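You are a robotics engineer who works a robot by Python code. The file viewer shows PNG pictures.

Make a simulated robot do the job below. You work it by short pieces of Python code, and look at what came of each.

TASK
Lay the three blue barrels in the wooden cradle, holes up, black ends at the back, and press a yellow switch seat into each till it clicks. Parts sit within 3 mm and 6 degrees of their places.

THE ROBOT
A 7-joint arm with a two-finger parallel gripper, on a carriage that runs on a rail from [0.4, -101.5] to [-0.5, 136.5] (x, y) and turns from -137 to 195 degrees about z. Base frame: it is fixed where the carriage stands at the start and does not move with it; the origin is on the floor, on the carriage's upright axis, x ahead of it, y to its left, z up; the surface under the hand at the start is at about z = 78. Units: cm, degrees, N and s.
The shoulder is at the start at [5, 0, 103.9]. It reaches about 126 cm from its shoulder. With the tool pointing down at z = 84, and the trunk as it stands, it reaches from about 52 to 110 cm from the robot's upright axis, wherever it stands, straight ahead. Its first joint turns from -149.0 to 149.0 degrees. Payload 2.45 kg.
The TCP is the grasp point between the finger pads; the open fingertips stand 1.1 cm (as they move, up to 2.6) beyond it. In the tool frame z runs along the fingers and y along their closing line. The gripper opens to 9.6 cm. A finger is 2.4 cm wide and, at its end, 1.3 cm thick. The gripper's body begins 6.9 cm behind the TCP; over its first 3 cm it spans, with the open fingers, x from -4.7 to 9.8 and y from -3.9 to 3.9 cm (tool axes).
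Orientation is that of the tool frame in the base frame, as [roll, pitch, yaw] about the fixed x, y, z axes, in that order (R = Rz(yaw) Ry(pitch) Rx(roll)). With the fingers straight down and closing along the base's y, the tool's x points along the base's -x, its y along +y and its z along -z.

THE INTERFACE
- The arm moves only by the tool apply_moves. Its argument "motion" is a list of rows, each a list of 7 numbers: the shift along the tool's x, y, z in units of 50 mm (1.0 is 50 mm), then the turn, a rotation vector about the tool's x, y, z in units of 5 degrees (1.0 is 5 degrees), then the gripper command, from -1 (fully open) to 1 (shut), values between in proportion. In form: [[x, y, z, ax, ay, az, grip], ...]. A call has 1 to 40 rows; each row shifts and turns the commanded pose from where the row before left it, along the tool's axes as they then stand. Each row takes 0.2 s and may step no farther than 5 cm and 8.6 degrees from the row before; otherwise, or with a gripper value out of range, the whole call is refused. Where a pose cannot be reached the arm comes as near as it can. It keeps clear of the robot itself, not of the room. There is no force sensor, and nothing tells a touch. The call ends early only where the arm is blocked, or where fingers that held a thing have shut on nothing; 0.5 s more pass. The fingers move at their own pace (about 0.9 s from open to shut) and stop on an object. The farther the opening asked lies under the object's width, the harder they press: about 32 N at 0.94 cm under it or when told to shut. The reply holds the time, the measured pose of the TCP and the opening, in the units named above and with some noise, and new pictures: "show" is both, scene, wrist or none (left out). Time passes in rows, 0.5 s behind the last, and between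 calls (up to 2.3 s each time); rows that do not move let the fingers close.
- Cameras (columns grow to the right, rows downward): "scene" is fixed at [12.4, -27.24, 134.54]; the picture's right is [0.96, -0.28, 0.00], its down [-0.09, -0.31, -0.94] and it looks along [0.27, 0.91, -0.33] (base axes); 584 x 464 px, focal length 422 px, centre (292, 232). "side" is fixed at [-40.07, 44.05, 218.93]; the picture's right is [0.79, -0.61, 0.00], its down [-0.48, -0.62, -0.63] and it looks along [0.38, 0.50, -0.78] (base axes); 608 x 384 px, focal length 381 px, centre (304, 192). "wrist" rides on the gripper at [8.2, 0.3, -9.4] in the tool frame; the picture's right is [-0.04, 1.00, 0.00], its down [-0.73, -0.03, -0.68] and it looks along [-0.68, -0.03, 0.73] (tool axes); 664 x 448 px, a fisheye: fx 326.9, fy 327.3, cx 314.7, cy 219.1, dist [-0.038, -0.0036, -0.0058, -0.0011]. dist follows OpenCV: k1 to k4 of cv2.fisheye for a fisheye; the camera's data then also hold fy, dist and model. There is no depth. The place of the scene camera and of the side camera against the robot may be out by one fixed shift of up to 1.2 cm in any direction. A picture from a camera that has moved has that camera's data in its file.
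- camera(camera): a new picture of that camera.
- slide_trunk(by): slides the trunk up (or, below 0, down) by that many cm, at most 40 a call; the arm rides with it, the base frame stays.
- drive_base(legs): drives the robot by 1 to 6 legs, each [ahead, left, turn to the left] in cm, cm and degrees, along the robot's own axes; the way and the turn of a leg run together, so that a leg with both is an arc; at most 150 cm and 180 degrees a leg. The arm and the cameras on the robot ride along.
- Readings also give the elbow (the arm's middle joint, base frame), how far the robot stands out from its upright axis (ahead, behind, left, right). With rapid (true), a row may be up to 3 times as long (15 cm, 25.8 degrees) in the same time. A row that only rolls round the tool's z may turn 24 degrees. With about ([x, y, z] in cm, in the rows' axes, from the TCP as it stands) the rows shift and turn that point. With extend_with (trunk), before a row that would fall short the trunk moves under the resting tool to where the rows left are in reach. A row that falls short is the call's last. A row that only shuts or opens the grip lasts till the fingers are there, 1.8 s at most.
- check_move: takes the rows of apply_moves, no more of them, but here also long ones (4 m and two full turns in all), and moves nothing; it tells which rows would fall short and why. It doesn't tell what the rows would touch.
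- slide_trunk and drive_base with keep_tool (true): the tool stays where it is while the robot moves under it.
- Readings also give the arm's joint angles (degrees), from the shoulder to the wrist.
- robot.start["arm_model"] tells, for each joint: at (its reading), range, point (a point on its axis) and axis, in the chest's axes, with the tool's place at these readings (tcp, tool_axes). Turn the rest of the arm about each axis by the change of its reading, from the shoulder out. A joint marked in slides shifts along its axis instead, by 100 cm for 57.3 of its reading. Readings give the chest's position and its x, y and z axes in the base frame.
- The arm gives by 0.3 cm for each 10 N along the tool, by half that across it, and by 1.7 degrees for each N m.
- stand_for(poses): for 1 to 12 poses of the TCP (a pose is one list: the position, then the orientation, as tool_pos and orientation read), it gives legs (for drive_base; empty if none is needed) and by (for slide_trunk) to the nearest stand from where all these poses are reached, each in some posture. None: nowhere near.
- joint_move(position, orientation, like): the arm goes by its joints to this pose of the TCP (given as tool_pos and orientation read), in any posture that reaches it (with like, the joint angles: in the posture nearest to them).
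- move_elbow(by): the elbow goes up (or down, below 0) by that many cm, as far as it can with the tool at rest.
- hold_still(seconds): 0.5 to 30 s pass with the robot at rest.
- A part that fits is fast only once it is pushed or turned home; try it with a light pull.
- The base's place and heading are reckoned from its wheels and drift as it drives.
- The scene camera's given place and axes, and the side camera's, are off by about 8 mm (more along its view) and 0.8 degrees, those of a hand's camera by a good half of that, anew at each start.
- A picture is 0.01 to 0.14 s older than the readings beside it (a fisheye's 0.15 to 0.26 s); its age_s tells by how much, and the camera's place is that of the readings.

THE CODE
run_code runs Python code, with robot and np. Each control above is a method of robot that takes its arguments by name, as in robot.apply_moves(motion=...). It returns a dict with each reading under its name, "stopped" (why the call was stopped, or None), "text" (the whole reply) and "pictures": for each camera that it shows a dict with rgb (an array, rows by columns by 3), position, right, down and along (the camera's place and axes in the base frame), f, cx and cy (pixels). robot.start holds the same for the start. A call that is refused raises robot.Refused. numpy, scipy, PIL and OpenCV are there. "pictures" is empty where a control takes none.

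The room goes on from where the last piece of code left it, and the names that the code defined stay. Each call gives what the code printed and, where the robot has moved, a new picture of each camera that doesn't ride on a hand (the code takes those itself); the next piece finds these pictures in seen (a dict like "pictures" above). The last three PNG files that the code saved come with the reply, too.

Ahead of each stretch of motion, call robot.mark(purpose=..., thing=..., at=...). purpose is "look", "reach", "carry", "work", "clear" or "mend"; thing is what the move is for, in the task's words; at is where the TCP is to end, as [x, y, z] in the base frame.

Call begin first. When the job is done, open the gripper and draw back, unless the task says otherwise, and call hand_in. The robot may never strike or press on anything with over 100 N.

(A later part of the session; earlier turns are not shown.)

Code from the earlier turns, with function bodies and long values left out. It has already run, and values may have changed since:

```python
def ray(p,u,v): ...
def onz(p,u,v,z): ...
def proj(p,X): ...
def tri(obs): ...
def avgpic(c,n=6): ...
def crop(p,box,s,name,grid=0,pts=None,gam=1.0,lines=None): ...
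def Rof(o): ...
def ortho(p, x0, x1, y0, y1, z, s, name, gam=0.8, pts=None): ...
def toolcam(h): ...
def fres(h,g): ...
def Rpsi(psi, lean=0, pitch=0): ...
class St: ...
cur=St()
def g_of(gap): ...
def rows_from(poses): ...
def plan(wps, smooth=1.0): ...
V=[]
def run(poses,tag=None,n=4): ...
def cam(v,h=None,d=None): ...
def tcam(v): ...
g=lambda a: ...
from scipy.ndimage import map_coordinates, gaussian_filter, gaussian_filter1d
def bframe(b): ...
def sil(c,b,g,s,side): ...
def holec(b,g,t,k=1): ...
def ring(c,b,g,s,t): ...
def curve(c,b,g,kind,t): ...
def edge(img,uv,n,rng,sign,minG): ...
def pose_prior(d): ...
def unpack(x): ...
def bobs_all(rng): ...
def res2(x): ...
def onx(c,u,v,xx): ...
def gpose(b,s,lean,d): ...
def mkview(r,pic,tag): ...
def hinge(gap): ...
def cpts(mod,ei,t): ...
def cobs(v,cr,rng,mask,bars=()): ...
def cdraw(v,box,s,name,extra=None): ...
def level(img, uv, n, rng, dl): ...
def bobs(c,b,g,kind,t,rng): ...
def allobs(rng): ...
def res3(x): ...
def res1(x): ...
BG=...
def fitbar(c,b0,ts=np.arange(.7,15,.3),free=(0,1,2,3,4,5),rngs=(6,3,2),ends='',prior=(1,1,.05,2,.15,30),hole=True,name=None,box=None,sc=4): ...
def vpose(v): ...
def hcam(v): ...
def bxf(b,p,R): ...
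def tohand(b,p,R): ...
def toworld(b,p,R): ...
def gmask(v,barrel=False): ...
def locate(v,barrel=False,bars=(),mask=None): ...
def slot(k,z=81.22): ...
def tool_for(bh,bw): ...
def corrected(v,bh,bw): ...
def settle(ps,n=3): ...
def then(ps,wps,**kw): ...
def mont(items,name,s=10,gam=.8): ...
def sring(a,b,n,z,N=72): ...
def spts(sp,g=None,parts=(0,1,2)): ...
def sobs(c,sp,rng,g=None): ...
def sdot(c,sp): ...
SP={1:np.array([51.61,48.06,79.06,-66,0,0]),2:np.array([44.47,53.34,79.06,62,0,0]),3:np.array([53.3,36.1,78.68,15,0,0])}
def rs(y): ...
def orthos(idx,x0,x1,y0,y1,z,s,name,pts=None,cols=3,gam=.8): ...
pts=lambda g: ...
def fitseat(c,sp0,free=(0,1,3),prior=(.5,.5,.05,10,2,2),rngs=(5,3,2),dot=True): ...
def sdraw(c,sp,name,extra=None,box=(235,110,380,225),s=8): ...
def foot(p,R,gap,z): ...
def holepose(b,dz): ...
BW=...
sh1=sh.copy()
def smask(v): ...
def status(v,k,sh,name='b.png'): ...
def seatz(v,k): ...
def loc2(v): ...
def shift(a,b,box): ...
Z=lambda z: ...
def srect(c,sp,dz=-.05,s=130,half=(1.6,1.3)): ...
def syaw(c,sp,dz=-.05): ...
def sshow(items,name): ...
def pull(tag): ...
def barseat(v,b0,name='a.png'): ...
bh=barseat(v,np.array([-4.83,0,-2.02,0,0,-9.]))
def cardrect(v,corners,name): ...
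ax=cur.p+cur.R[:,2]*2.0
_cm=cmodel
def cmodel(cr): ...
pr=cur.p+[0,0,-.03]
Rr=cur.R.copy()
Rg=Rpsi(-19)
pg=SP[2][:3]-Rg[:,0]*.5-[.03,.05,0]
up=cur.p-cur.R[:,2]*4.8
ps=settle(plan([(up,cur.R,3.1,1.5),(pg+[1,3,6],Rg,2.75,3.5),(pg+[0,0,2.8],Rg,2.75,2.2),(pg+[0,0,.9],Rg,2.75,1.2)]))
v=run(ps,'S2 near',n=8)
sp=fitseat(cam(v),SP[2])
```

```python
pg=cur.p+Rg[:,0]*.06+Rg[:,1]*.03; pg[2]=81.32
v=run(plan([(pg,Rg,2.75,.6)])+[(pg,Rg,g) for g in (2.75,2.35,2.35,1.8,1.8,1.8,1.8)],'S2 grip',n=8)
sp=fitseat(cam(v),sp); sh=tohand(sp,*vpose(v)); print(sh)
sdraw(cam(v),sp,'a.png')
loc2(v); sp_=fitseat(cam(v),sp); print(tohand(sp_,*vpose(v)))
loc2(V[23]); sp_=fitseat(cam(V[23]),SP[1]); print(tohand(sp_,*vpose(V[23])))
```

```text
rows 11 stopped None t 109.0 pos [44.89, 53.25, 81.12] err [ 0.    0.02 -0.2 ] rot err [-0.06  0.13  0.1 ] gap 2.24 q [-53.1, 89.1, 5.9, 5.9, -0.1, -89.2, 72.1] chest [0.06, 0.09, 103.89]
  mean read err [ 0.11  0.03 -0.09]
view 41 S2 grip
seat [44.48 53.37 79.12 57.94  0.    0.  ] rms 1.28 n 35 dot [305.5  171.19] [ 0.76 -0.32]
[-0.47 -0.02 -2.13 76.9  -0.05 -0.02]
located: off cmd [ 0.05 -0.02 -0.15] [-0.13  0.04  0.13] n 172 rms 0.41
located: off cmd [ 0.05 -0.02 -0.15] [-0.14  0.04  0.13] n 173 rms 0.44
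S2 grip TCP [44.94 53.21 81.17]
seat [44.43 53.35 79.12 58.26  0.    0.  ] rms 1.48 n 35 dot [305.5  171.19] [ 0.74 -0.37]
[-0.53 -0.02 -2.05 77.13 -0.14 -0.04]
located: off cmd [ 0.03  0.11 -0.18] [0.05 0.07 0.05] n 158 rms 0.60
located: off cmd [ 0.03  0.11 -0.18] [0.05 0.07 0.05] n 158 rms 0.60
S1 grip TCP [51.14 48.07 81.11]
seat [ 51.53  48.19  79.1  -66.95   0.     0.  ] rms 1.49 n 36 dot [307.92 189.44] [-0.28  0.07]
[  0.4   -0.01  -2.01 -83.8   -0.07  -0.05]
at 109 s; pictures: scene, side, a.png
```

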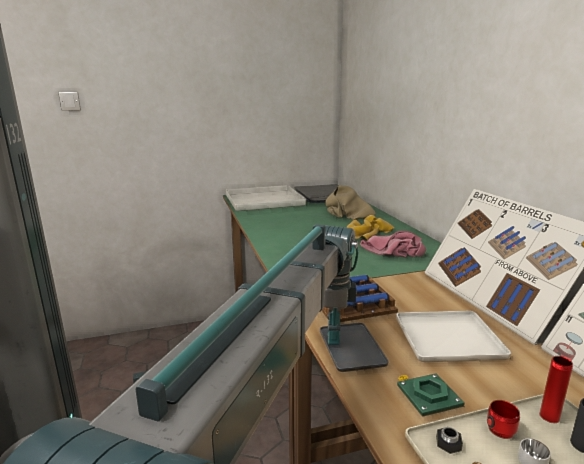

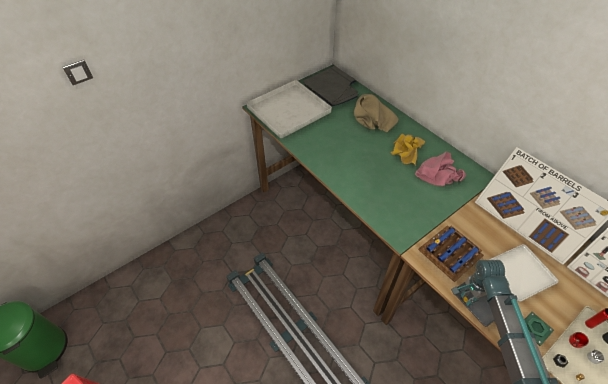

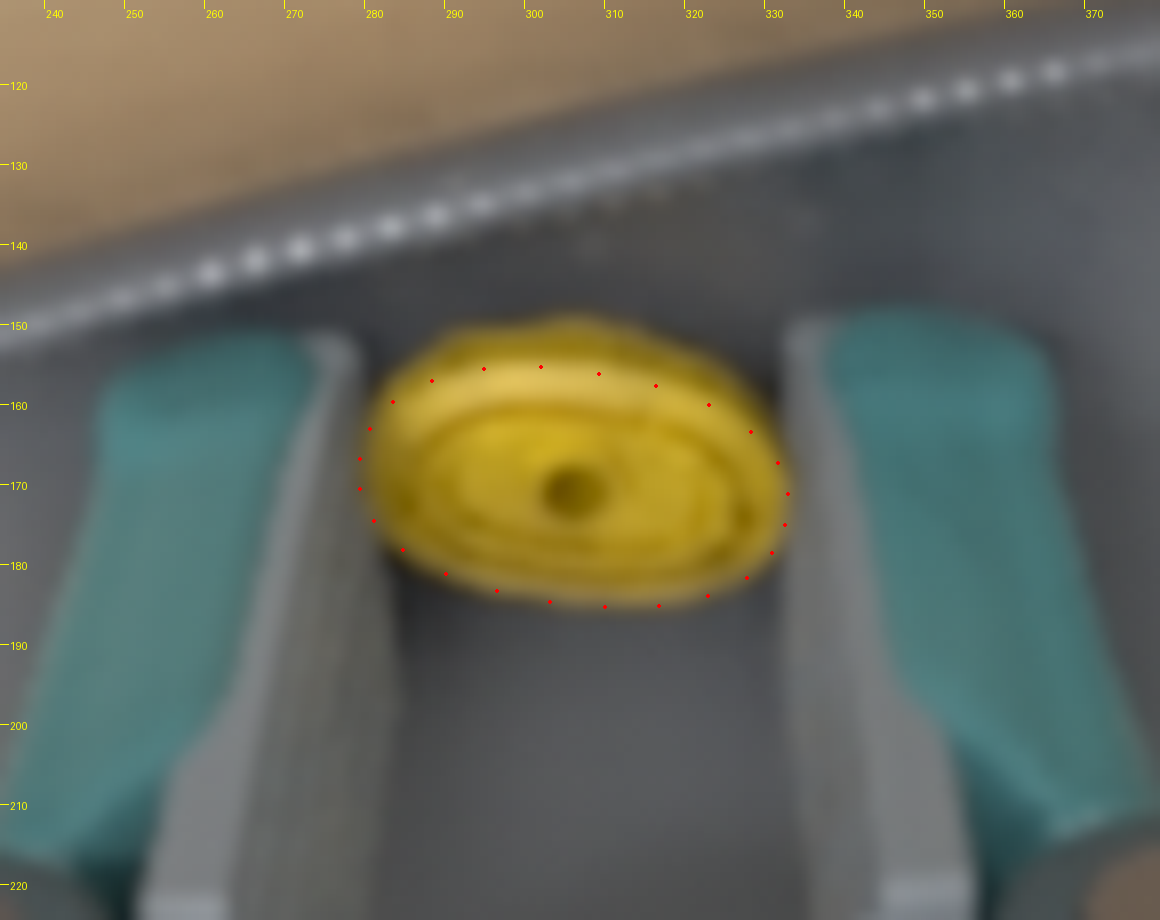

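```python
sh=np.array([-.49,-.02,-2.10,77.3,0,0]); sh2=sh.copy()
pT,RT=tool_for(sh,holepose(BW[0],.55)); print(pT)
robot.mark(purpose='carry',thing='second yellow switch seat',at=pT.tolist())
ps=settle(plan([(cur.p+[.2,.2,3.2],cur.R,1.8,1.2),((48,59,87.8),Rpsi(-42),1.8,3.3),(pT+[-.8,-1.5,3.0],RT,1.8,3.3),(pT+[0,0,2.1],RT,1.8,1.5)]))
print(robot.check_move(motion=rows_from(ps))['text'])
v=run(ps,'S2 over',n=8)
def smask(v):
    m=gmask(v); m[143:210,272:340]=True; return m
loc2(v); print('dot',sdot(hcam(v),sh))
cdraw(v,(0,0,664,448),2,'a.png')
c=cam(v); sdraw(c,toworld(sh,*vpose(v)),'b.png',holec(BW[0],BG,np.arange(0,6.28,.2)))
bn={k:fitbar(c,BW[k],ts=np.array([2.5]),free=(0,5)) for k in (0,-1)}
```

```text
[54.06 69.75 85.05]
every row is in reach
rows 17 stopped None t 112.5 pos [54.09, 69.68, 87.26] err [ 0.03 -0.07  0.11] rot err [ 0.12 -0.08 -0.11] gap 2.24 q [-54.8, 93.3, 11.3, 11.3, 0.1, -93.1, 132.1] chest [0.06, 0.09, 103.89]
  mean read err [ 0.09 -0.01  0.09]
view 42 S2 over
located: off cmd [ 0.03  0.03 -0.01] [-0.   -0.04 -0.1 ] n 236 rms 0.66
located: off cmd [ 0.03  0.03 -0.01] [-0.03 -0.03 -0.1 ] n 235 rms 0.68
S2 over TCP [54.09 69.78 87.14]
dot [305.7  171.16]
bar [48.8  70.23 81.29  0.21  0.    0.86] bias 1.25 rms 0.32 n [1, 1, 32]
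bar [48.7  64.2  81.29  0.21  0.    1.61] bias 1.20 rms 0.07 n [0, 0, 16]
at 113 s; pictures: scene, side, a.png, b.png
```

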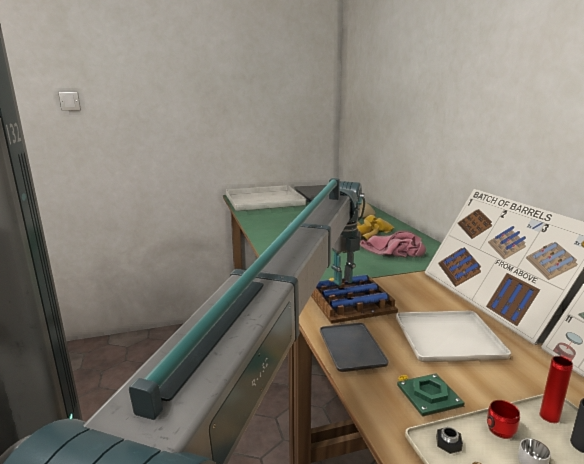

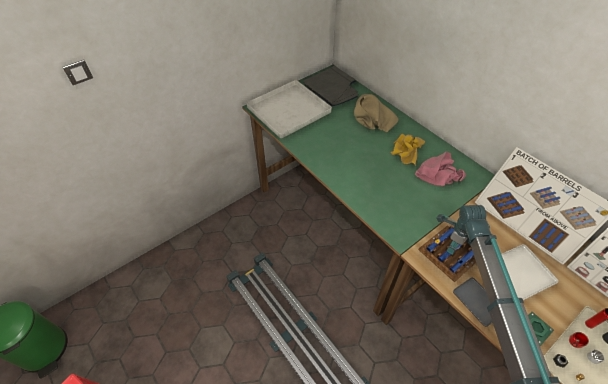

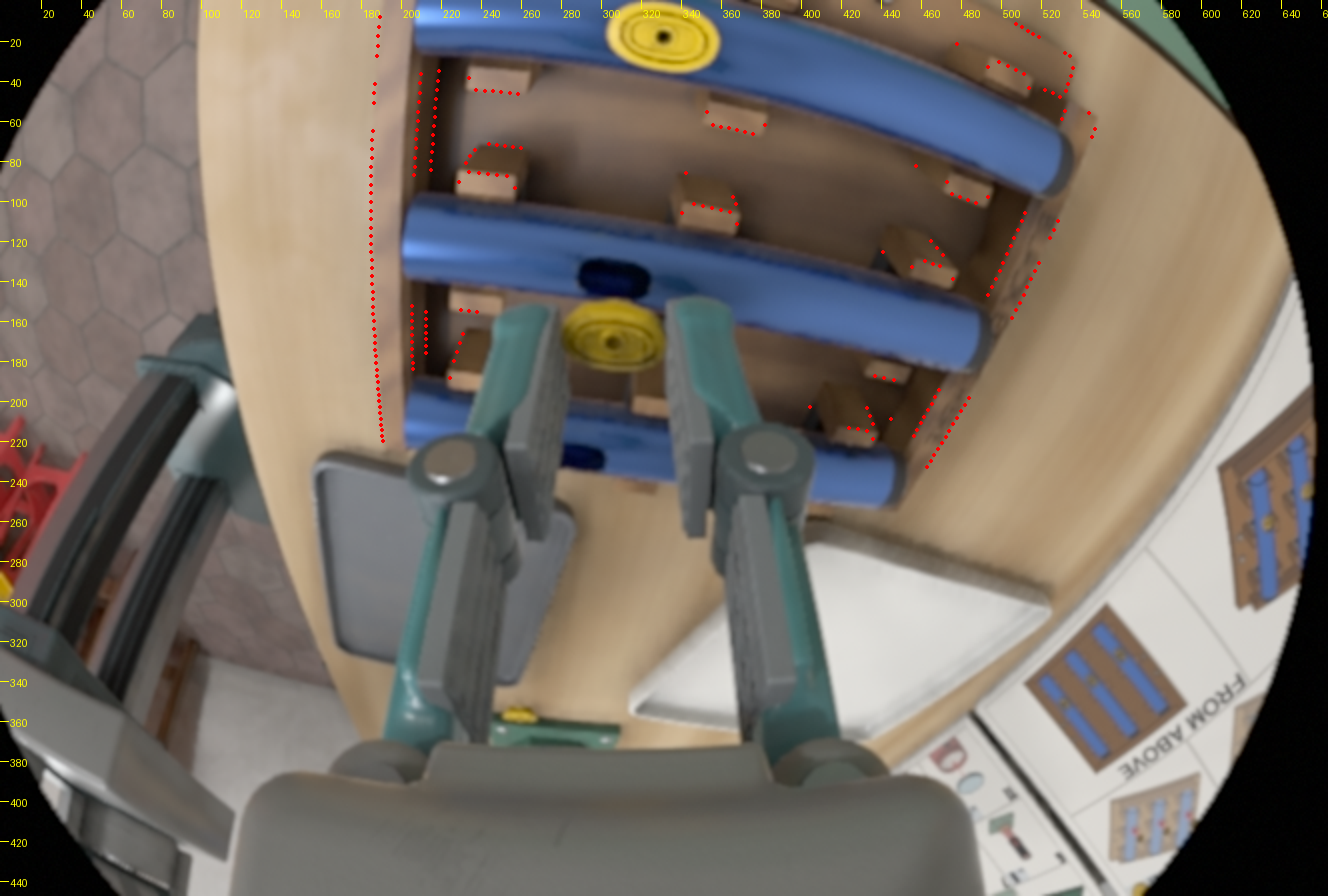

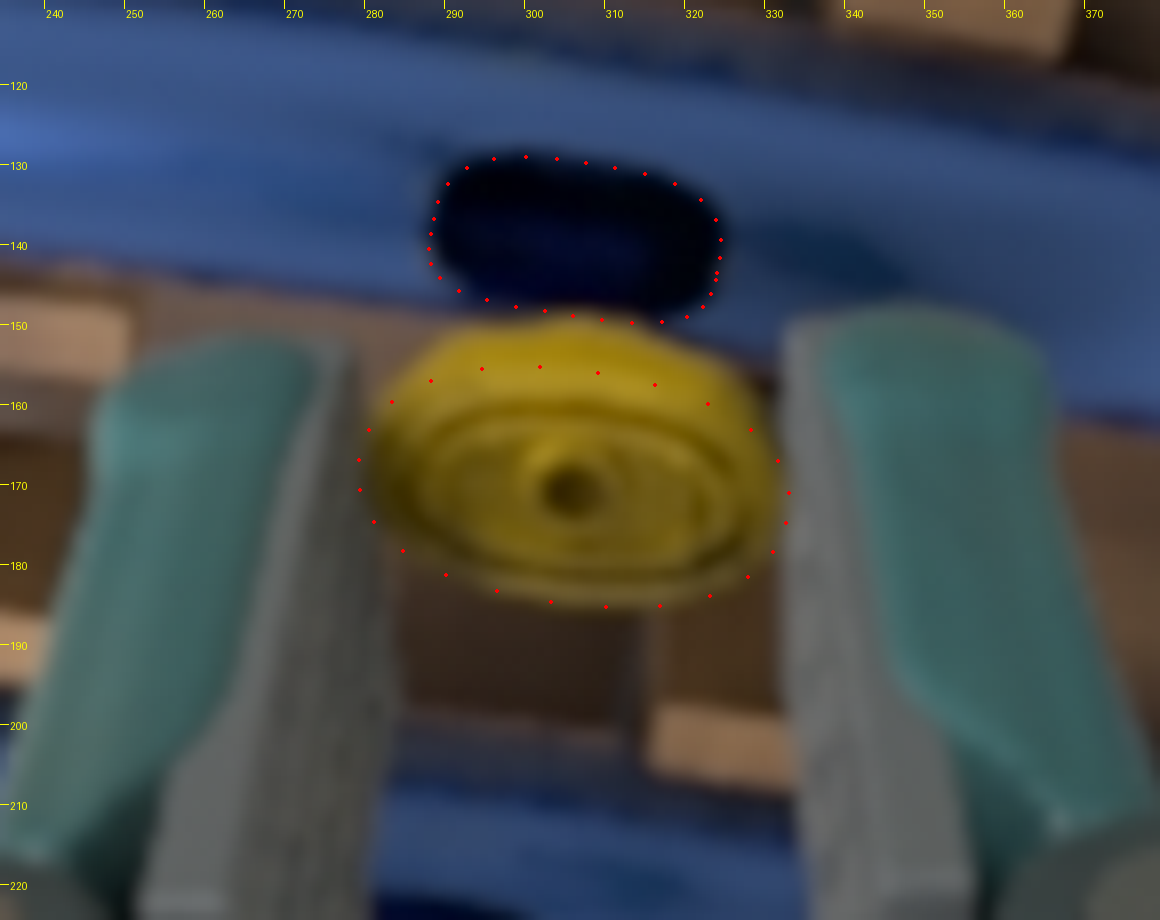

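```python
BW[0]=bn[0].copy(); BW[0][5]=.3
pT,RT=corrected(v,sh,holepose(BW[0],.5)); print(pT)
robot.mark(purpose='work',thing='second yellow switch seat',at=pT.tolist())
v=run(settle(plan([(pT+[0,0,.6],RT,1.8,.7),(pT,RT,1.8,.2)]),4),'S2 in',n=8)
loc2(v); status(v,0,sh)
```

```text
[54.03 69.75 85.01]
rows 12 stopped None t 115.0 pos [53.95, 69.71, 85.02] err [-0.08 -0.04  0.01] rot err [ 0.09 -0.11 -0.21] gap 2.24 q [-54.9, 91.9, 11.2, 11.2, 0.1, -91.7, 132.1] chest [0.05, 0.08, 103.89]
  mean read err [ 0.09 -0.05  0.02]
view 43 S2 in
located: off cmd [0.01 0.04 0.08] [-0.12  0.01 -0.2 ] n 244 rms 0.70
located: off cmd [0.01 0.04 0.07] [-0.09 -0.01 -0.2 ] n 244 rms 0.70
S2 in TCP [54.04 69.78 85.08]
located: off cmd [0.01 0.04 0.07] [-0.09 -0.01 -0.2 ] n 244 rms 0.70
dot [305.73 171.16] model [306.25 170.83]
seat - hole [-0.02  0.    0.58 -0.1   0.03  0.06]
at 115 s; pictures: scene, side, b.png
```

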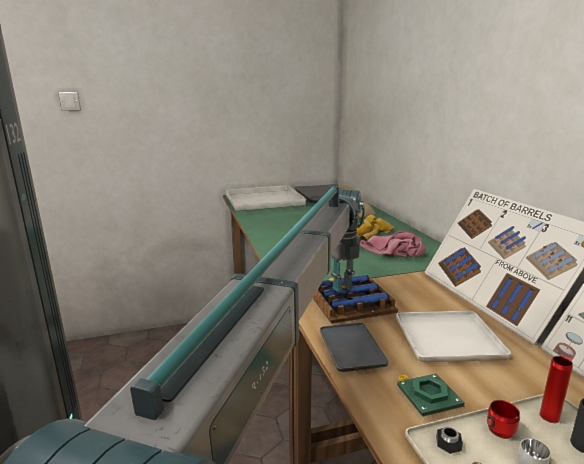

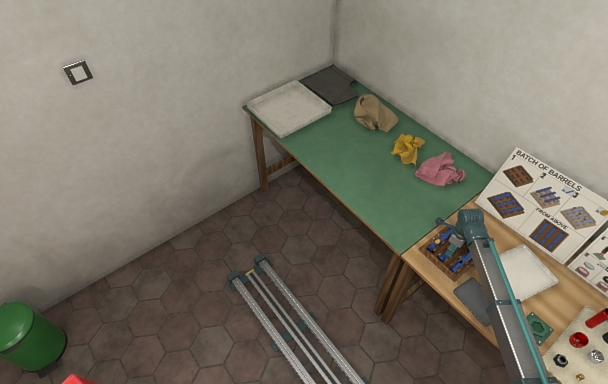

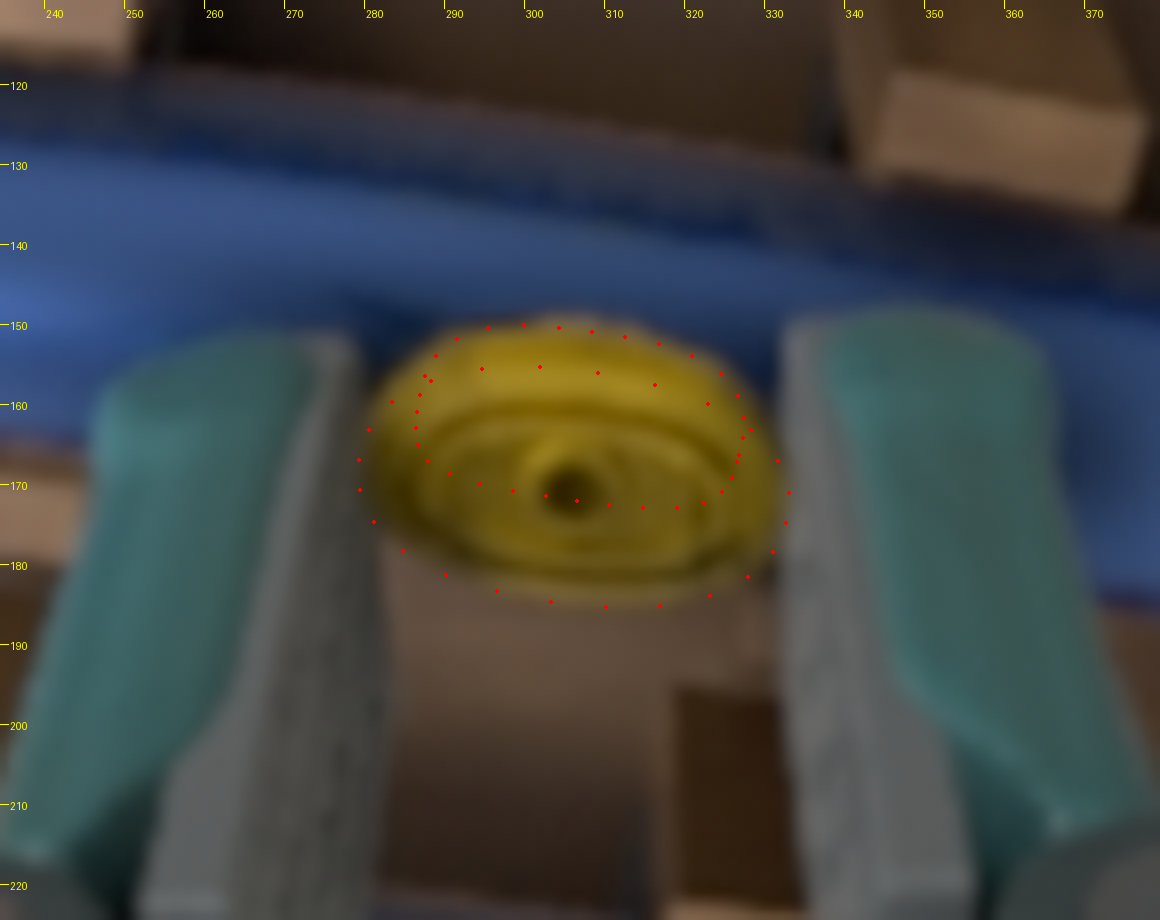

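```python
def ready(k,v,tag):
    R_=cur.R.copy(); h=holepose(BW[k],0); p3=cur.p+[0,0,.14]; pa=np.r_[h[:2]-v.ep[:2],86.0]
    ps=[(p3,R_,g) for g in (1.8,2.2,2.55,2.9,2.9)]
    ps=then(ps,[(pa,R_,2.9,.6)])+[(pa,R_,g) for g in (1.8,.8,.8,.8)]
    v=run(ps,tag,n=8); loc2(v); q=seatz(v,k)-h[:3]
    crop(v.rgb,(235,110,380,225),7,'a.png',grid=10,gam=.7); return v,q
def press(k,tag):
    R_=cur.R.copy(); xy=cur.p[:2].copy()
    a=run(settle(plan([(np.r_[xy,83.95],R_,.8,.25)]),3),tag,n=8); loc2(a); seatz(a,k)
    v=run(settle(plan([(np.r_[xy,83.65],R_,.8,.25)],smooth=.5),3),tag+'2',n=8); loc2(v); seatz(v,k)
    print('barrel shift',shift(a,v,(170,120,230,180)))
    crop(v.rgb,(235,110,380,225),7,'b.png',grid=10,gam=.7); return v
h=holepose(BW[0],0); robot.mark(purpose='work',thing='second yellow switch seat',at=[h[0],h[1],85.25])
v,q=ready(0,v,'S2 ready')
if v.gap<1.1 and abs(q[2]-.54)<.16 and np.hypot(q[0],q[1])<.12: v=press(0,'S2 press')
```

```text
rows 13 stopped None t 118.7 pos [53.83, 70.25, 86.03] err [-0.09  0.03  0.03] rot err [ 0.09 -0.11 -0.21] gap 0.72 q [-55.1, 92.5, 11.3, 11.3, 0.1, -92.3, 132.3] chest [0.06, 0.09, 103.89]
  mean read err [ 0.06 -0.02 -0.01]
view 44 S2 ready
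located: off cmd [ 0.04  0.05 -0.01] [ 0.06 -0.08 -0.15] n 256 rms 0.69
located: off cmd [ 0.04  0.05 -0.01] [ 0.06 -0.08 -0.15] n 256 rms 0.69
S2 ready TCP [53.96 70.27 85.99]
slot 0 dot [306.44 168.32] from hole [-0.01 -0.    0.54]
rows 14 stopped None t 121.6 pos [53.79, 70.13, 85.26] err [-0.13 -0.09  1.31] rot err [ 0.54 -0.31 -0.22] gap 0.72 q [-55.1, 91.9, 11.3, 11.3, 0.1, -91.4, 132.3] chest [-0.16, -0.14, 103.95]
  mean read err [ 0.05 -0.03  1.32]
view 45 S2 press
located: off cmd [0.02 0.01 1.29] [ 0.3  -0.31 -0.16] n 245 rms 0.70
located: off cmd [0.02 0.01 1.29] [ 0.3  -0.31 -0.16] n 245 rms 0.70
S2 press TCP [53.94 70.23 85.24]
slot 0 dot [307.17 173.5 ] from hole [0.   0.   0.23]
rows 6 stopped None t 122.9 pos [53.78, 70.12, 85.25] err [-0.14 -0.1   1.6 ] rot err [ 0.66 -0.39 -0.22] gap 0.7 q [-55.1, 91.9, 11.3, 11.3, 0.1, -91.3, 132.3] chest [-0.2, -0.19, 103.95]
  mean read err [ 0.04 -0.04  1.61]
view 46 S2 press2
located: off cmd [0.01 0.   1.58] [ 0.4  -0.36 -0.16] n 249 rms 0.72
located: off cmd [0.01 0.   1.58] [ 0.4  -0.36 -0.16] n 249 rms 0.72
S2 press2 TCP [53.93 70.22 85.23]
slot 0 dot [306.46 174.97] from hole [-0.03 -0.01  0.34]
barrel shift [-0.03  0.23]
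at 123 s; pictures: scene, side, a.png, b.png
```

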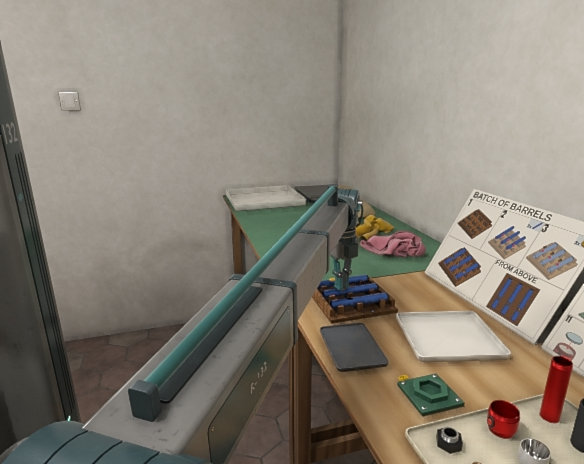

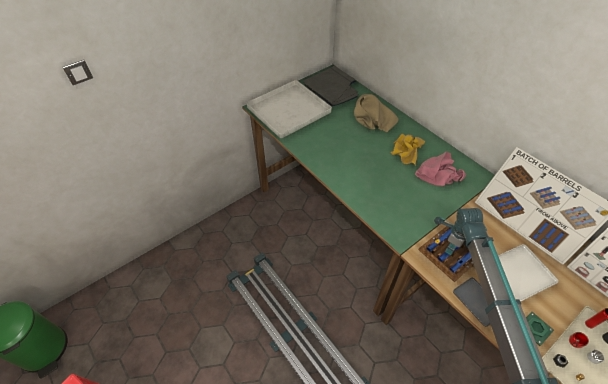

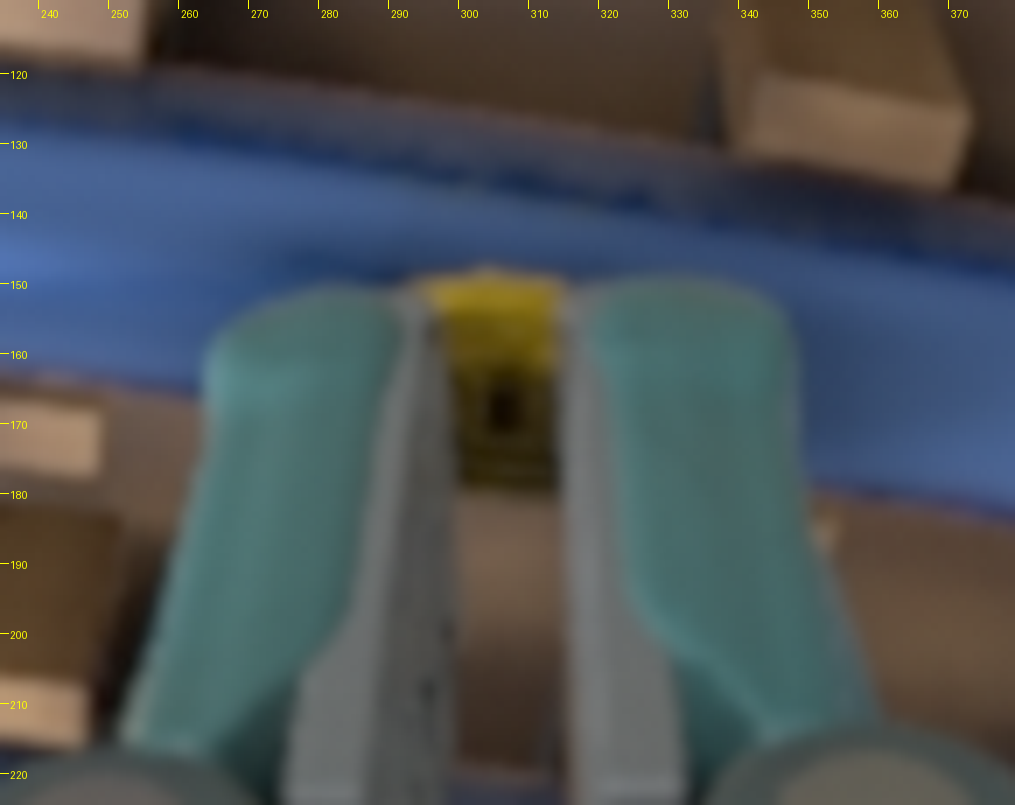

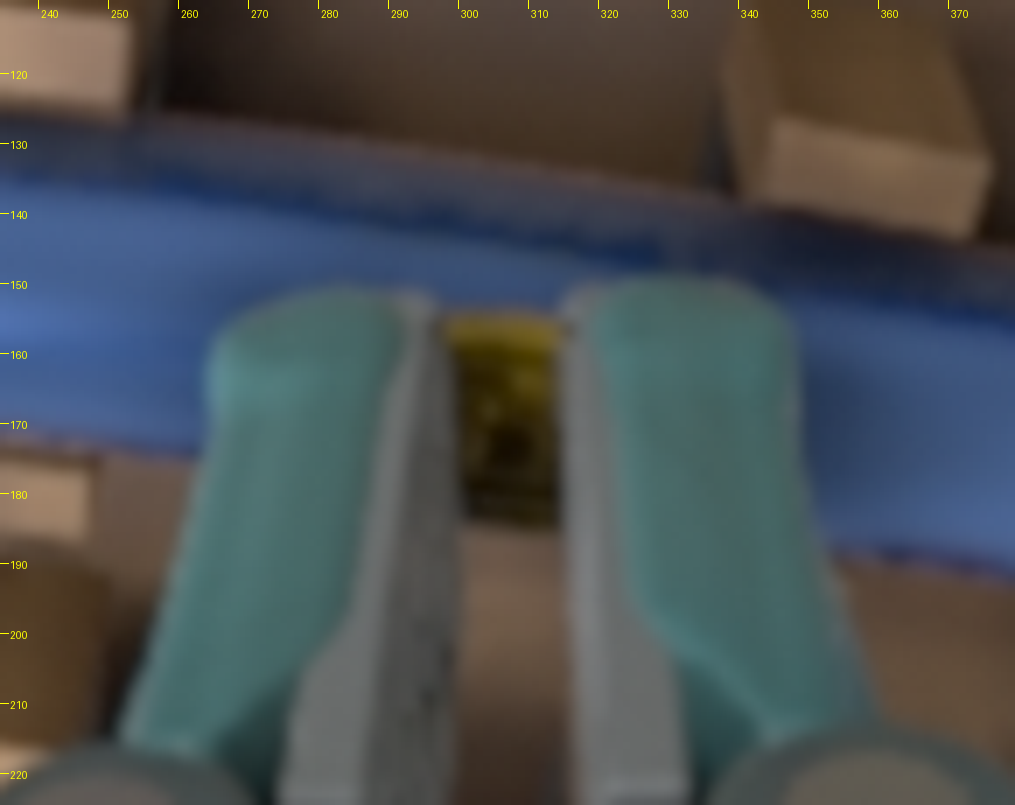

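```python
def pulltest(k,tag):
    R_=cur.R.copy(); xy=cur.p[:2]+[0,-.03]; Z=lambda z:np.r_[xy,z]
    ps=plan([(Z(85.5),R_,.8,.7)])+[(Z(85.5),R_,g) for g in (1.8,2.8,2.8)]+[(Z(85.3),R_,2.8)]+[(Z(85.12),R_,g) for g in (2.8,2.8,2.4,1.95,1.95,1.95,1.95)]
    a=run(ps,tag+' pinch',n=8); loc2(a); seatz(a,k)
    v=run([(Z(85.12+dz),R_,1.95) for dz in (.1,.2,.3,.3,.3,.3)],tag+' pull',n=8); loc2(v); seatz(v,k)
    mont([(a.rgb,(240,115,375,215)),(v.rgb,(240,115,375,215))],'a.png',5); return v
robot.mark(purpose='work',thing='second yellow switch seat',at=[h[0],h[1],85.4])
v=pulltest(0,'S2')
Rg=Rpsi(-90); SP[3]=np.array([53.30,36.11,78.71,13,0,0]); pg=SP[3][:3]+[0,.45,0]
orthos([22,2],49,58,32,40,78.8,75,'b.png',pts=foot(pg,Rg,2.78,78.8),cols=2)
```

```text
rows 16 stopped None t 127.0 pos [53.81, 70.15, 85.23] err [-0.11 -0.04  0.11] rot err [ 0.3  -0.16 -0.11] gap 2.04 q [-55.1, 92.0, 11.3, 11.3, 0.1, -91.7, 132.3] chest [0.05, -0.02, 103.85]
  mean read err [ 0.01 -0.05  0.17]
view 47 S2 pinch
located: off cmd [0.03 0.06 0.09] [-0.01 -0.1  -0.15] n 240 rms 0.72
located: off cmd [0.03 0.06 0.09] [-0.01 -0.1  -0.15] n 241 rms 0.72
S2 pinch TCP [53.95 70.25 85.21]
slot 0 dot [306.48 173.87] from hole [-0.02 -0.    0.23]
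rows 6 stopped None t 128.3 pos [53.92, 70.4, 85.21] err [ 0.    0.21 -0.21] rot err [ 0.21 -0.18 -0.11] gap 1.86 q [-55.1, 92.1, 11.3, 11.3, 0.1, -91.9, 132.3] chest [0.06, -0.01, 103.85]
  mean read err [ 0.12  0.1  -0.14]
view 48 S2 pull
located: off cmd [ 0.03  0.05 -0.07] [-0.07 -0.09 -0.15] n 241 rms 0.72
located: off cmd [ 0.03  0.05 -0.07] [-0.07 -0.09 -0.15] n 241 rms 0.72
S2 pull TCP [53.95 70.24 85.35]
slot 0 dot [306.12 171.82] from hole [-0.05 -0.01  0.22]
at 128 s; pictures: scene, side, a.png, b.png
```

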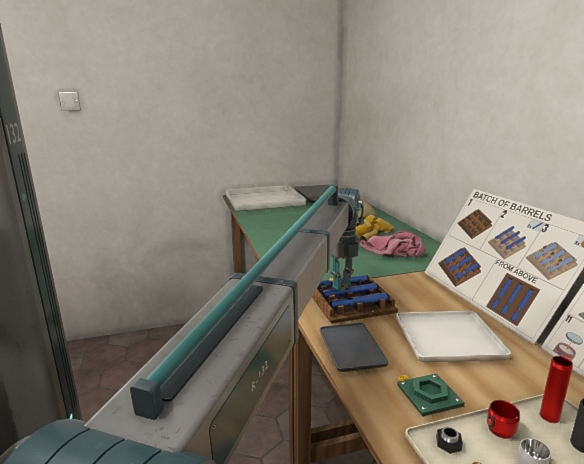

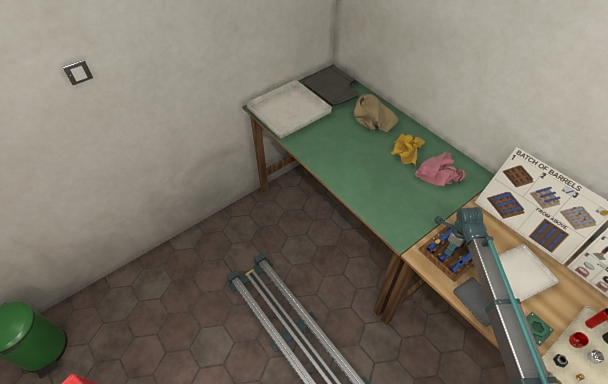

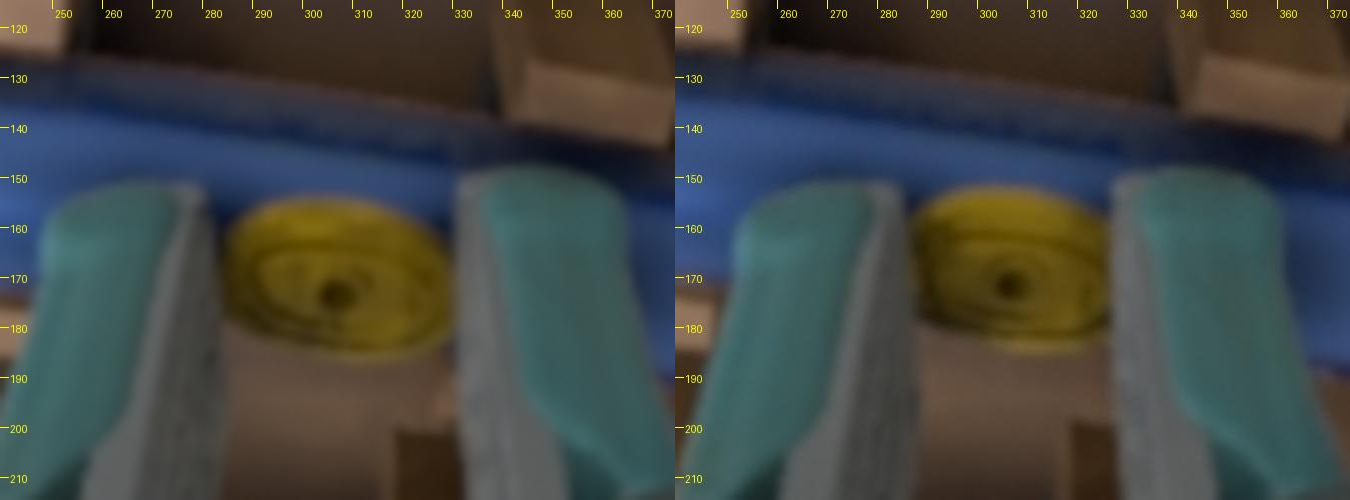

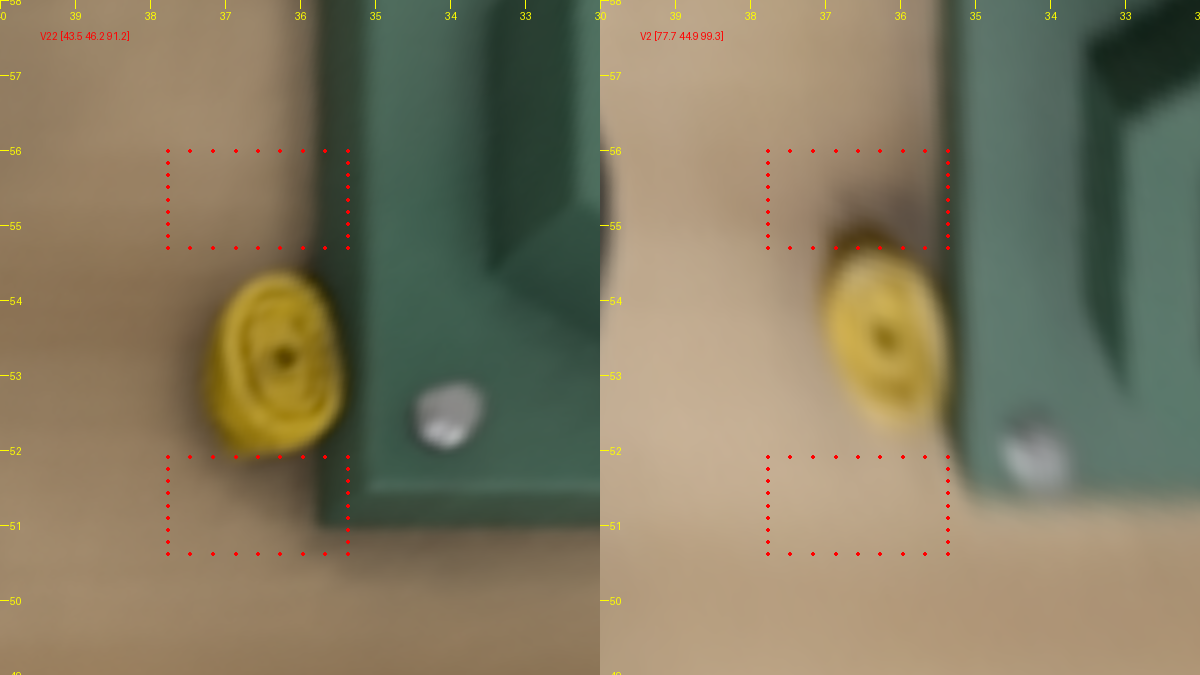

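```python
pg=SP[3][:3]+[-.03,.40,0]; pg[2]=80.92
robot.mark(purpose='reach',thing='third yellow switch seat',at=pg.tolist())
ps=settle(plan([(cur.p+[0,0,2.6],cur.R,2.4,1.2),(pg+[0,5,5.3],Rg,2.75,4),(pg+[0,0,3],Rg,2.75,2.2),(pg+[0,0,1.15],Rg,2.75,1.2)]))
print(robot.check_move(motion=rows_from(ps))['text'])
v=run(ps,'S3 near',n=8)
sp=fitseat(cam(v),SP[3]); print(tohand(sp,*vpose(v)))
sdraw(cam(v),sp,'a.png',foot(v.p,v.R,v.gap,78.83),box=(225,110,390,225))
```

```text
every row is in reach
rows 19 stopped None t 132.2 pos [53.31, 36.48, 81.8] err [ 0.04 -0.03 -0.27] rot err [ 0.1 -0.3  0.1] gap 2.6 q [-37.1, 89.7, 4.1, 4.1, -0.1, -89.4, 127.0] chest [0.06, -0.01, 103.85]
  mean read err [ 0.18 -0.02 -0.17]
view 49 S3 near
seat [53.27 36.12 78.71 11.24  0.    0.  ] rms 0.92 n 31 dot [306.62 172.53] [-0.27  0.34]
[  0.39  -0.08  -3.25 101.18   0.14  -0.01]
at 132 s; pictures: scene, side, a.png
```

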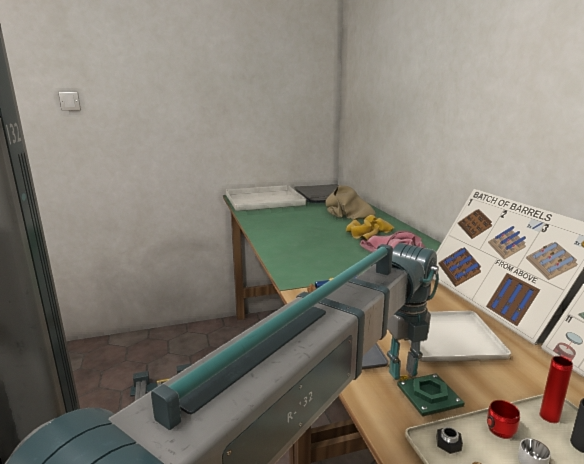

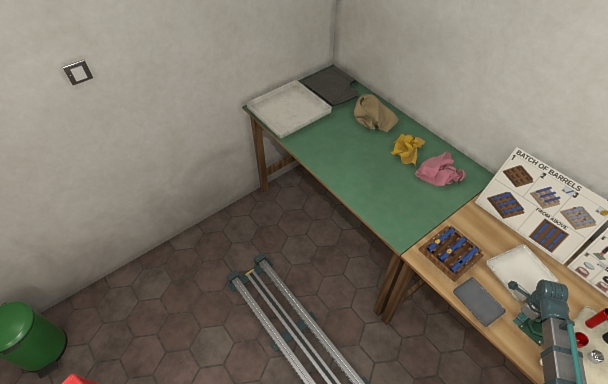

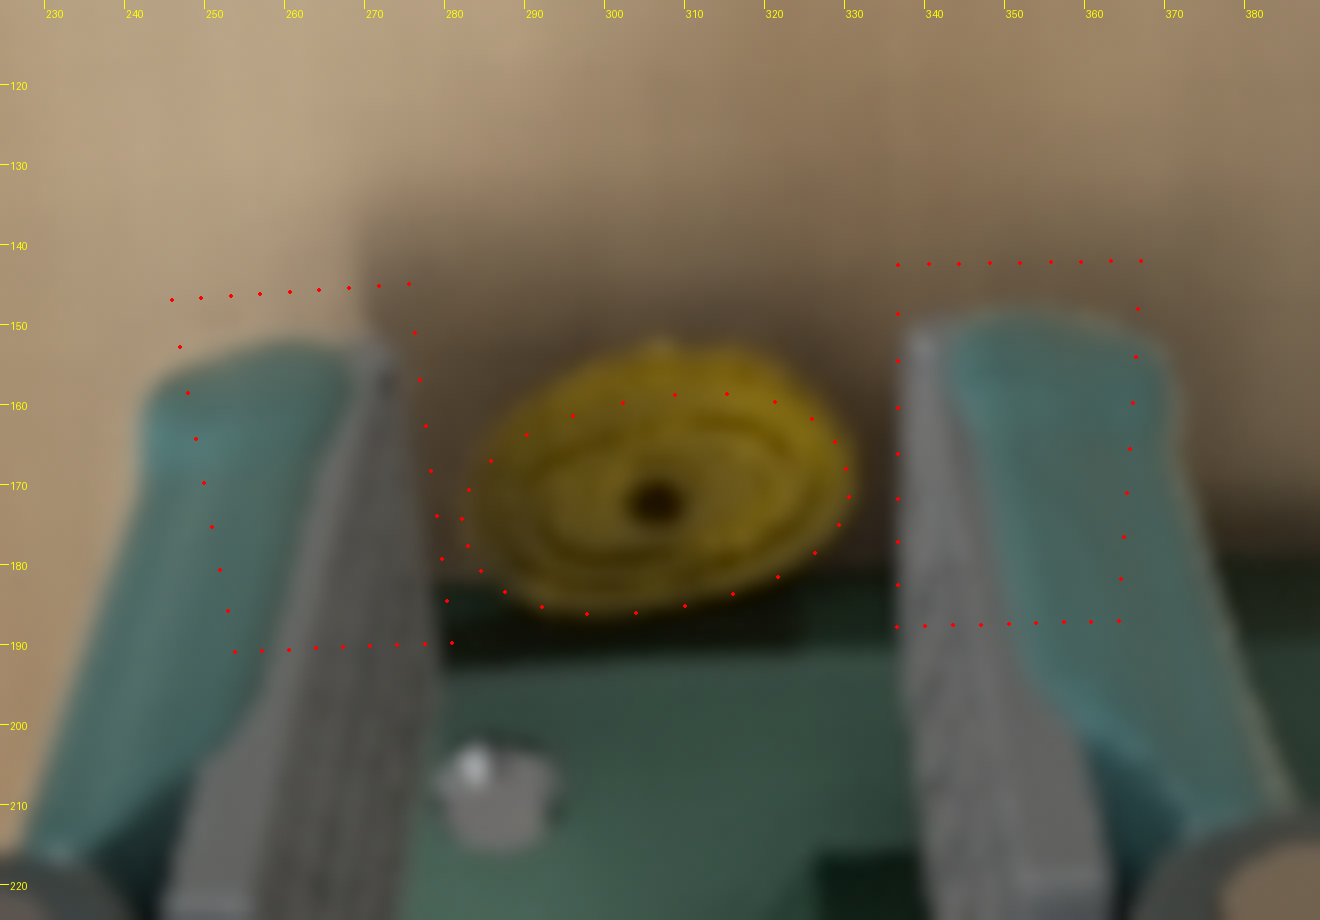

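```python
pg=cur.p+Rg[:,0]*.03-Rg[:,1]*.07; pg[2]=80.96
v=run(plan([(pg,Rg,2.75,.6)])+[(pg,Rg,g) for g in (2.75,2.35,2.35,1.8,1.8,1.8,1.8)],'S3 grip',n=8)
sp=fitseat(cam(v),sp); sh=tohand(sp,*vpose(v)); print(sh)
sdraw(cam(v),sp,'a.png')
sshow([(49,np.r_[53.27,36.12,78.71,11.24,0,0]),(50,sp),(41,toworld(sh2,*vpose(V[41]))+[0,0,0,180,0,0])],'b.png')
```

```text
rows 11 stopped None t 134.7 pos [53.2, 36.57, 80.82] err [-0.    0.03 -0.14] rot err [ 0.1 -0.2  0.1] gap 2.24 q [-37.2, 88.7, 4.2, 4.2, -0.1, -88.4, 127.2] chest [0.06, -0.01, 103.85]
  mean read err [ 0.13  0.03 -0.08]
view 50 S3 grip
seat [53.23 36.02 78.71 15.59  0.    0.  ] rms 1.66 n 34 dot [307.29 189.09] [0.12 0.51]
[  0.53  -0.03  -2.18 105.52   0.1   -0.01]
49 S3 near [[0.06, 0.05, 12.87, 0.95, 1.15], [0.06, 0.05, 15.25, 0.91, 1.1]]
50 S3 grip [[0.03, 0.09, 21.77, 0.99, 1.12], [0.04, 0.09, 21.15, 0.95, 1.08]]
41 S2 grip [[0.01, -0.1, 2.84, 0.84, 1.12], [0.01, -0.11, 2.59, 0.8, 1.1]]
at 135 s; pictures: scene, side, a.png, b.png
```

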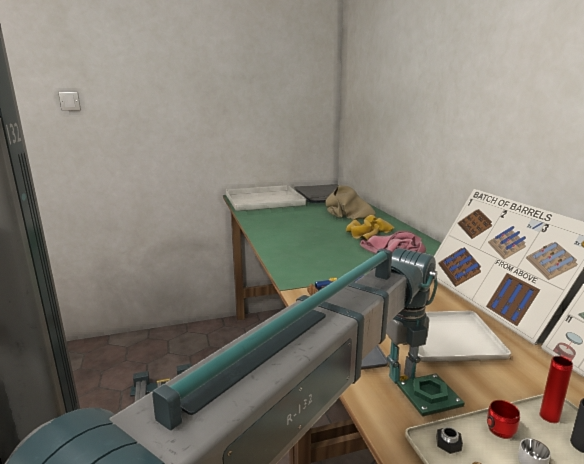

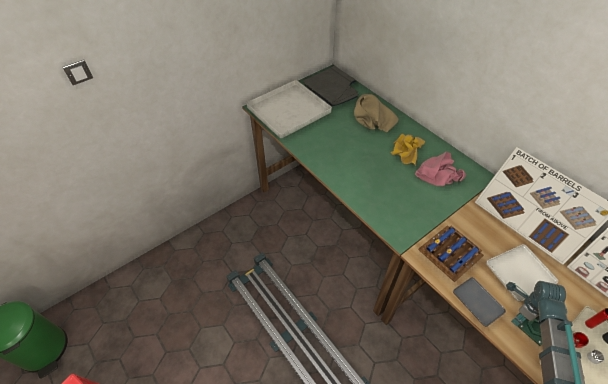

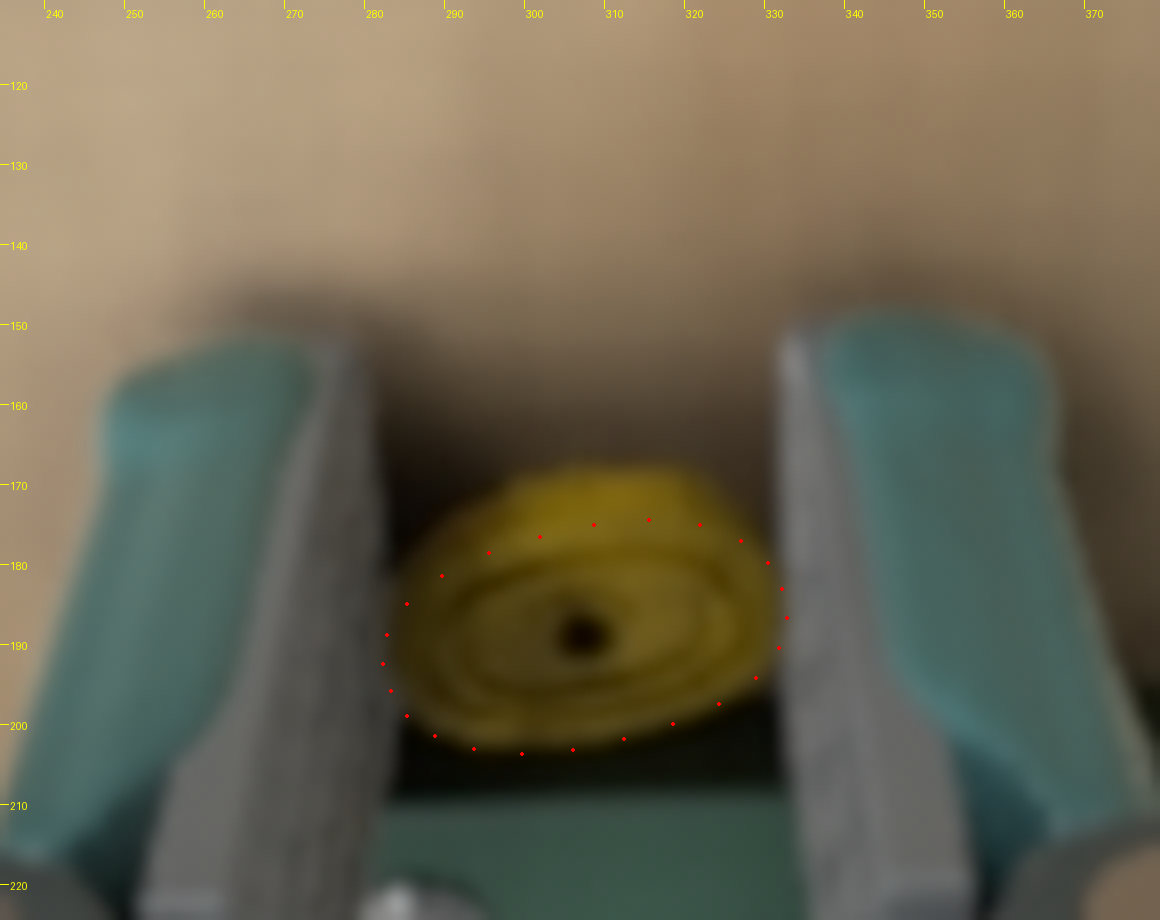

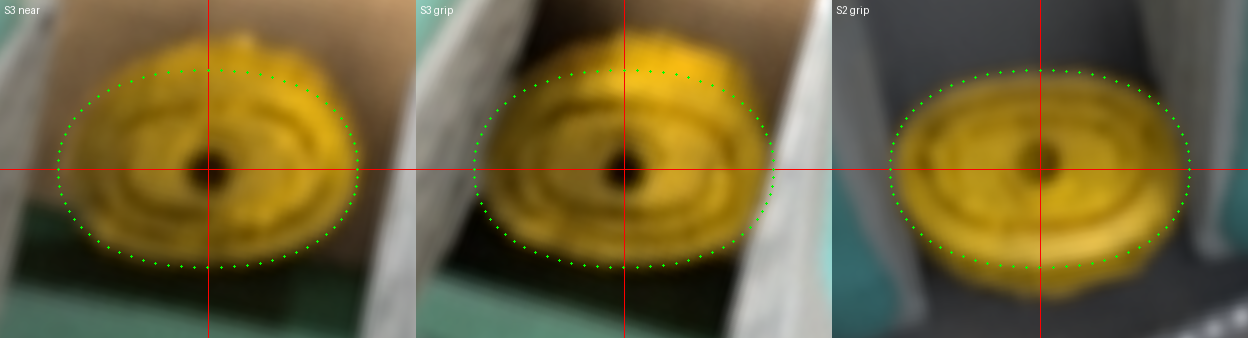

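```python
from scipy.optimize import minimize
def groove(c,sp,shape=None):
    I=np.log(c['rgb'][...,:2].mean(2)+4); I=gaussian_filter(I,.6)
    def f(y):
        a,b_,n=y[3:6] if shape is None else shape
        o,M=bframe(np.r_[sp[:3],sp[3]+y[2]*30,sp[4:]]); S_=[]
        for d in (-.09,0,.09):
            uv=proj(c,o+(sring(a+d,b_+d,n,0,120)+[y[0],y[1],0])@M.T); S_.append(map_coordinates(I,[uv[:,1],uv[:,0]],order=1))
        return -np.tanh((S_[0]+S_[2]-2*S_[1])/.25).mean()
    best=None
    for dy in (-.04,0,.04):
        y0=np.r_[0,dy,0,[.85,.5,2.5] if shape is None else []]
        r=minimize(f,y0,method='Nelder-Mead',options=dict(initial_simplex=np.r_[[y0],y0+np.eye(len(y0))*.04],xatol=1e-3,fatol=1e-5))
        if best is None or r.fun<best.fun: best=r
    y=best.x; print('groove off',y[:2],'yaw %.1f'%(sp[3]+y[2]*30),'d %.1f'%(y[2]*30),y[3:],'score %.2f'%-best.fun); return y
y=groove(cam(V[22]),np.array([44.48,53.43,79.12,59.19,0,0])); GS=y[3:]
for i,s_ in [(23,sh1),(24,sh1),(41,sh2),(42,sh2),(50,np.r_[sh[:3],103,0,0])]: print(V[i].tag,end=' '); groove(hcam(V[i]),s_,GS)
groove(cam(V[49]),np.r_[53.27,36.12,78.71,11.24,0,0],GS)
sh=np.array([.50,-.02,-2.14,102.5,0,0])
BW[-1]=np.array([48.71,64.22,81.29,.21,0,0])
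pT,RT=tool_for(sh,holepose(BW[-1],.55)); print(pT)
robot.mark(purpose='carry',thing='third yellow switch seat',at=pT.tolist())
ps=settle(plan([(cur.p+[0,.5,3.2],cur.R,1.8,1.2),((53.6,48,87.6),Rpsi(-96),1.8,3.8),(pT+[0,-2,3.0],RT,1.8,3.8),(pT+[0,0,2.1],RT,1.8,1.5)]))
ck=robot.check_move(motion=rows_from(ps))['text']; print(ck)
if 'every' in ck:
    v=run(ps,'S3 over',n=8); loc2(v); print('dot',sdot(hcam(v),sh),proj(hcam(v),sh[:3])); groove(hcam(v),sh,GS)
    cdraw(v,(0,0,664,448),2,'a.png')
    c=cam(v); sdraw(c,toworld(sh,*vpose(v)),'b.png',holec(BW[-1],BG,np.arange(0,6.28,.2)))
    bn=fitbar(c,BW[-1],ts=np.array([2.5]),free=(0,5))
```

```text
groove off [ 0.01 -0.  ] yaw 59.2 d -0.0 [0.84 0.51 2.42] score 0.73
S1 grip groove off [0.01 0.02] yaw -86.6 d -2.7 [] score 0.33
S1 over groove off [-0.02  0.03] yaw -86.1 d -2.2 [] score 0.44
S2 grip groove off [ 0.02 -0.03] yaw 79.6 d 2.3 [] score 0.41
S2 over groove off [ 0.02 -0.03] yaw 79.7 d 2.4 [] score 0.71
S3 grip groove off [0.01 0.02] yaw 102.8 d -0.2 [] score 0.34
groove off [0.   0.01] yaw 13.1 d 1.9 [] score 0.29
[53.97 64.72 85.09]
every row is in reach
rows 17 stopped None t 138.2 pos [54.0, 64.8, 87.1] err [ 0.03  0.08 -0.09] rot err [0.04 0.2  0.19] gap 2.24 q [-52.9, 93.4, 10.1, 10.1, 0.1, -93.5, 155.0] chest [0.06, -0.01, 103.85]
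  mean read err [ 0.09  0.04 -0.12]
view 51 S3 over
located: off cmd [ 0.06  0.08 -0.08] [-0.03  0.17  0.27] n 185 rms 0.57
located: off cmd [ 0.06  0.08 -0.08] [-0.03  0.17  0.27] n 185 rms 0.57
S3 over TCP [54.03 64.8  87.11]
dot [307.56 188.8 ] [[307.48 189.54]]
groove off [0.01 0.01] yaw 102.7 d 0.2 [] score 0.54
bar [48.73 64.22 81.29  0.21  0.    0.55] bias 1.55 rms 0.25 n [1, 1, 31]
at 138 s; pictures: scene, side, a.png, b.png
```

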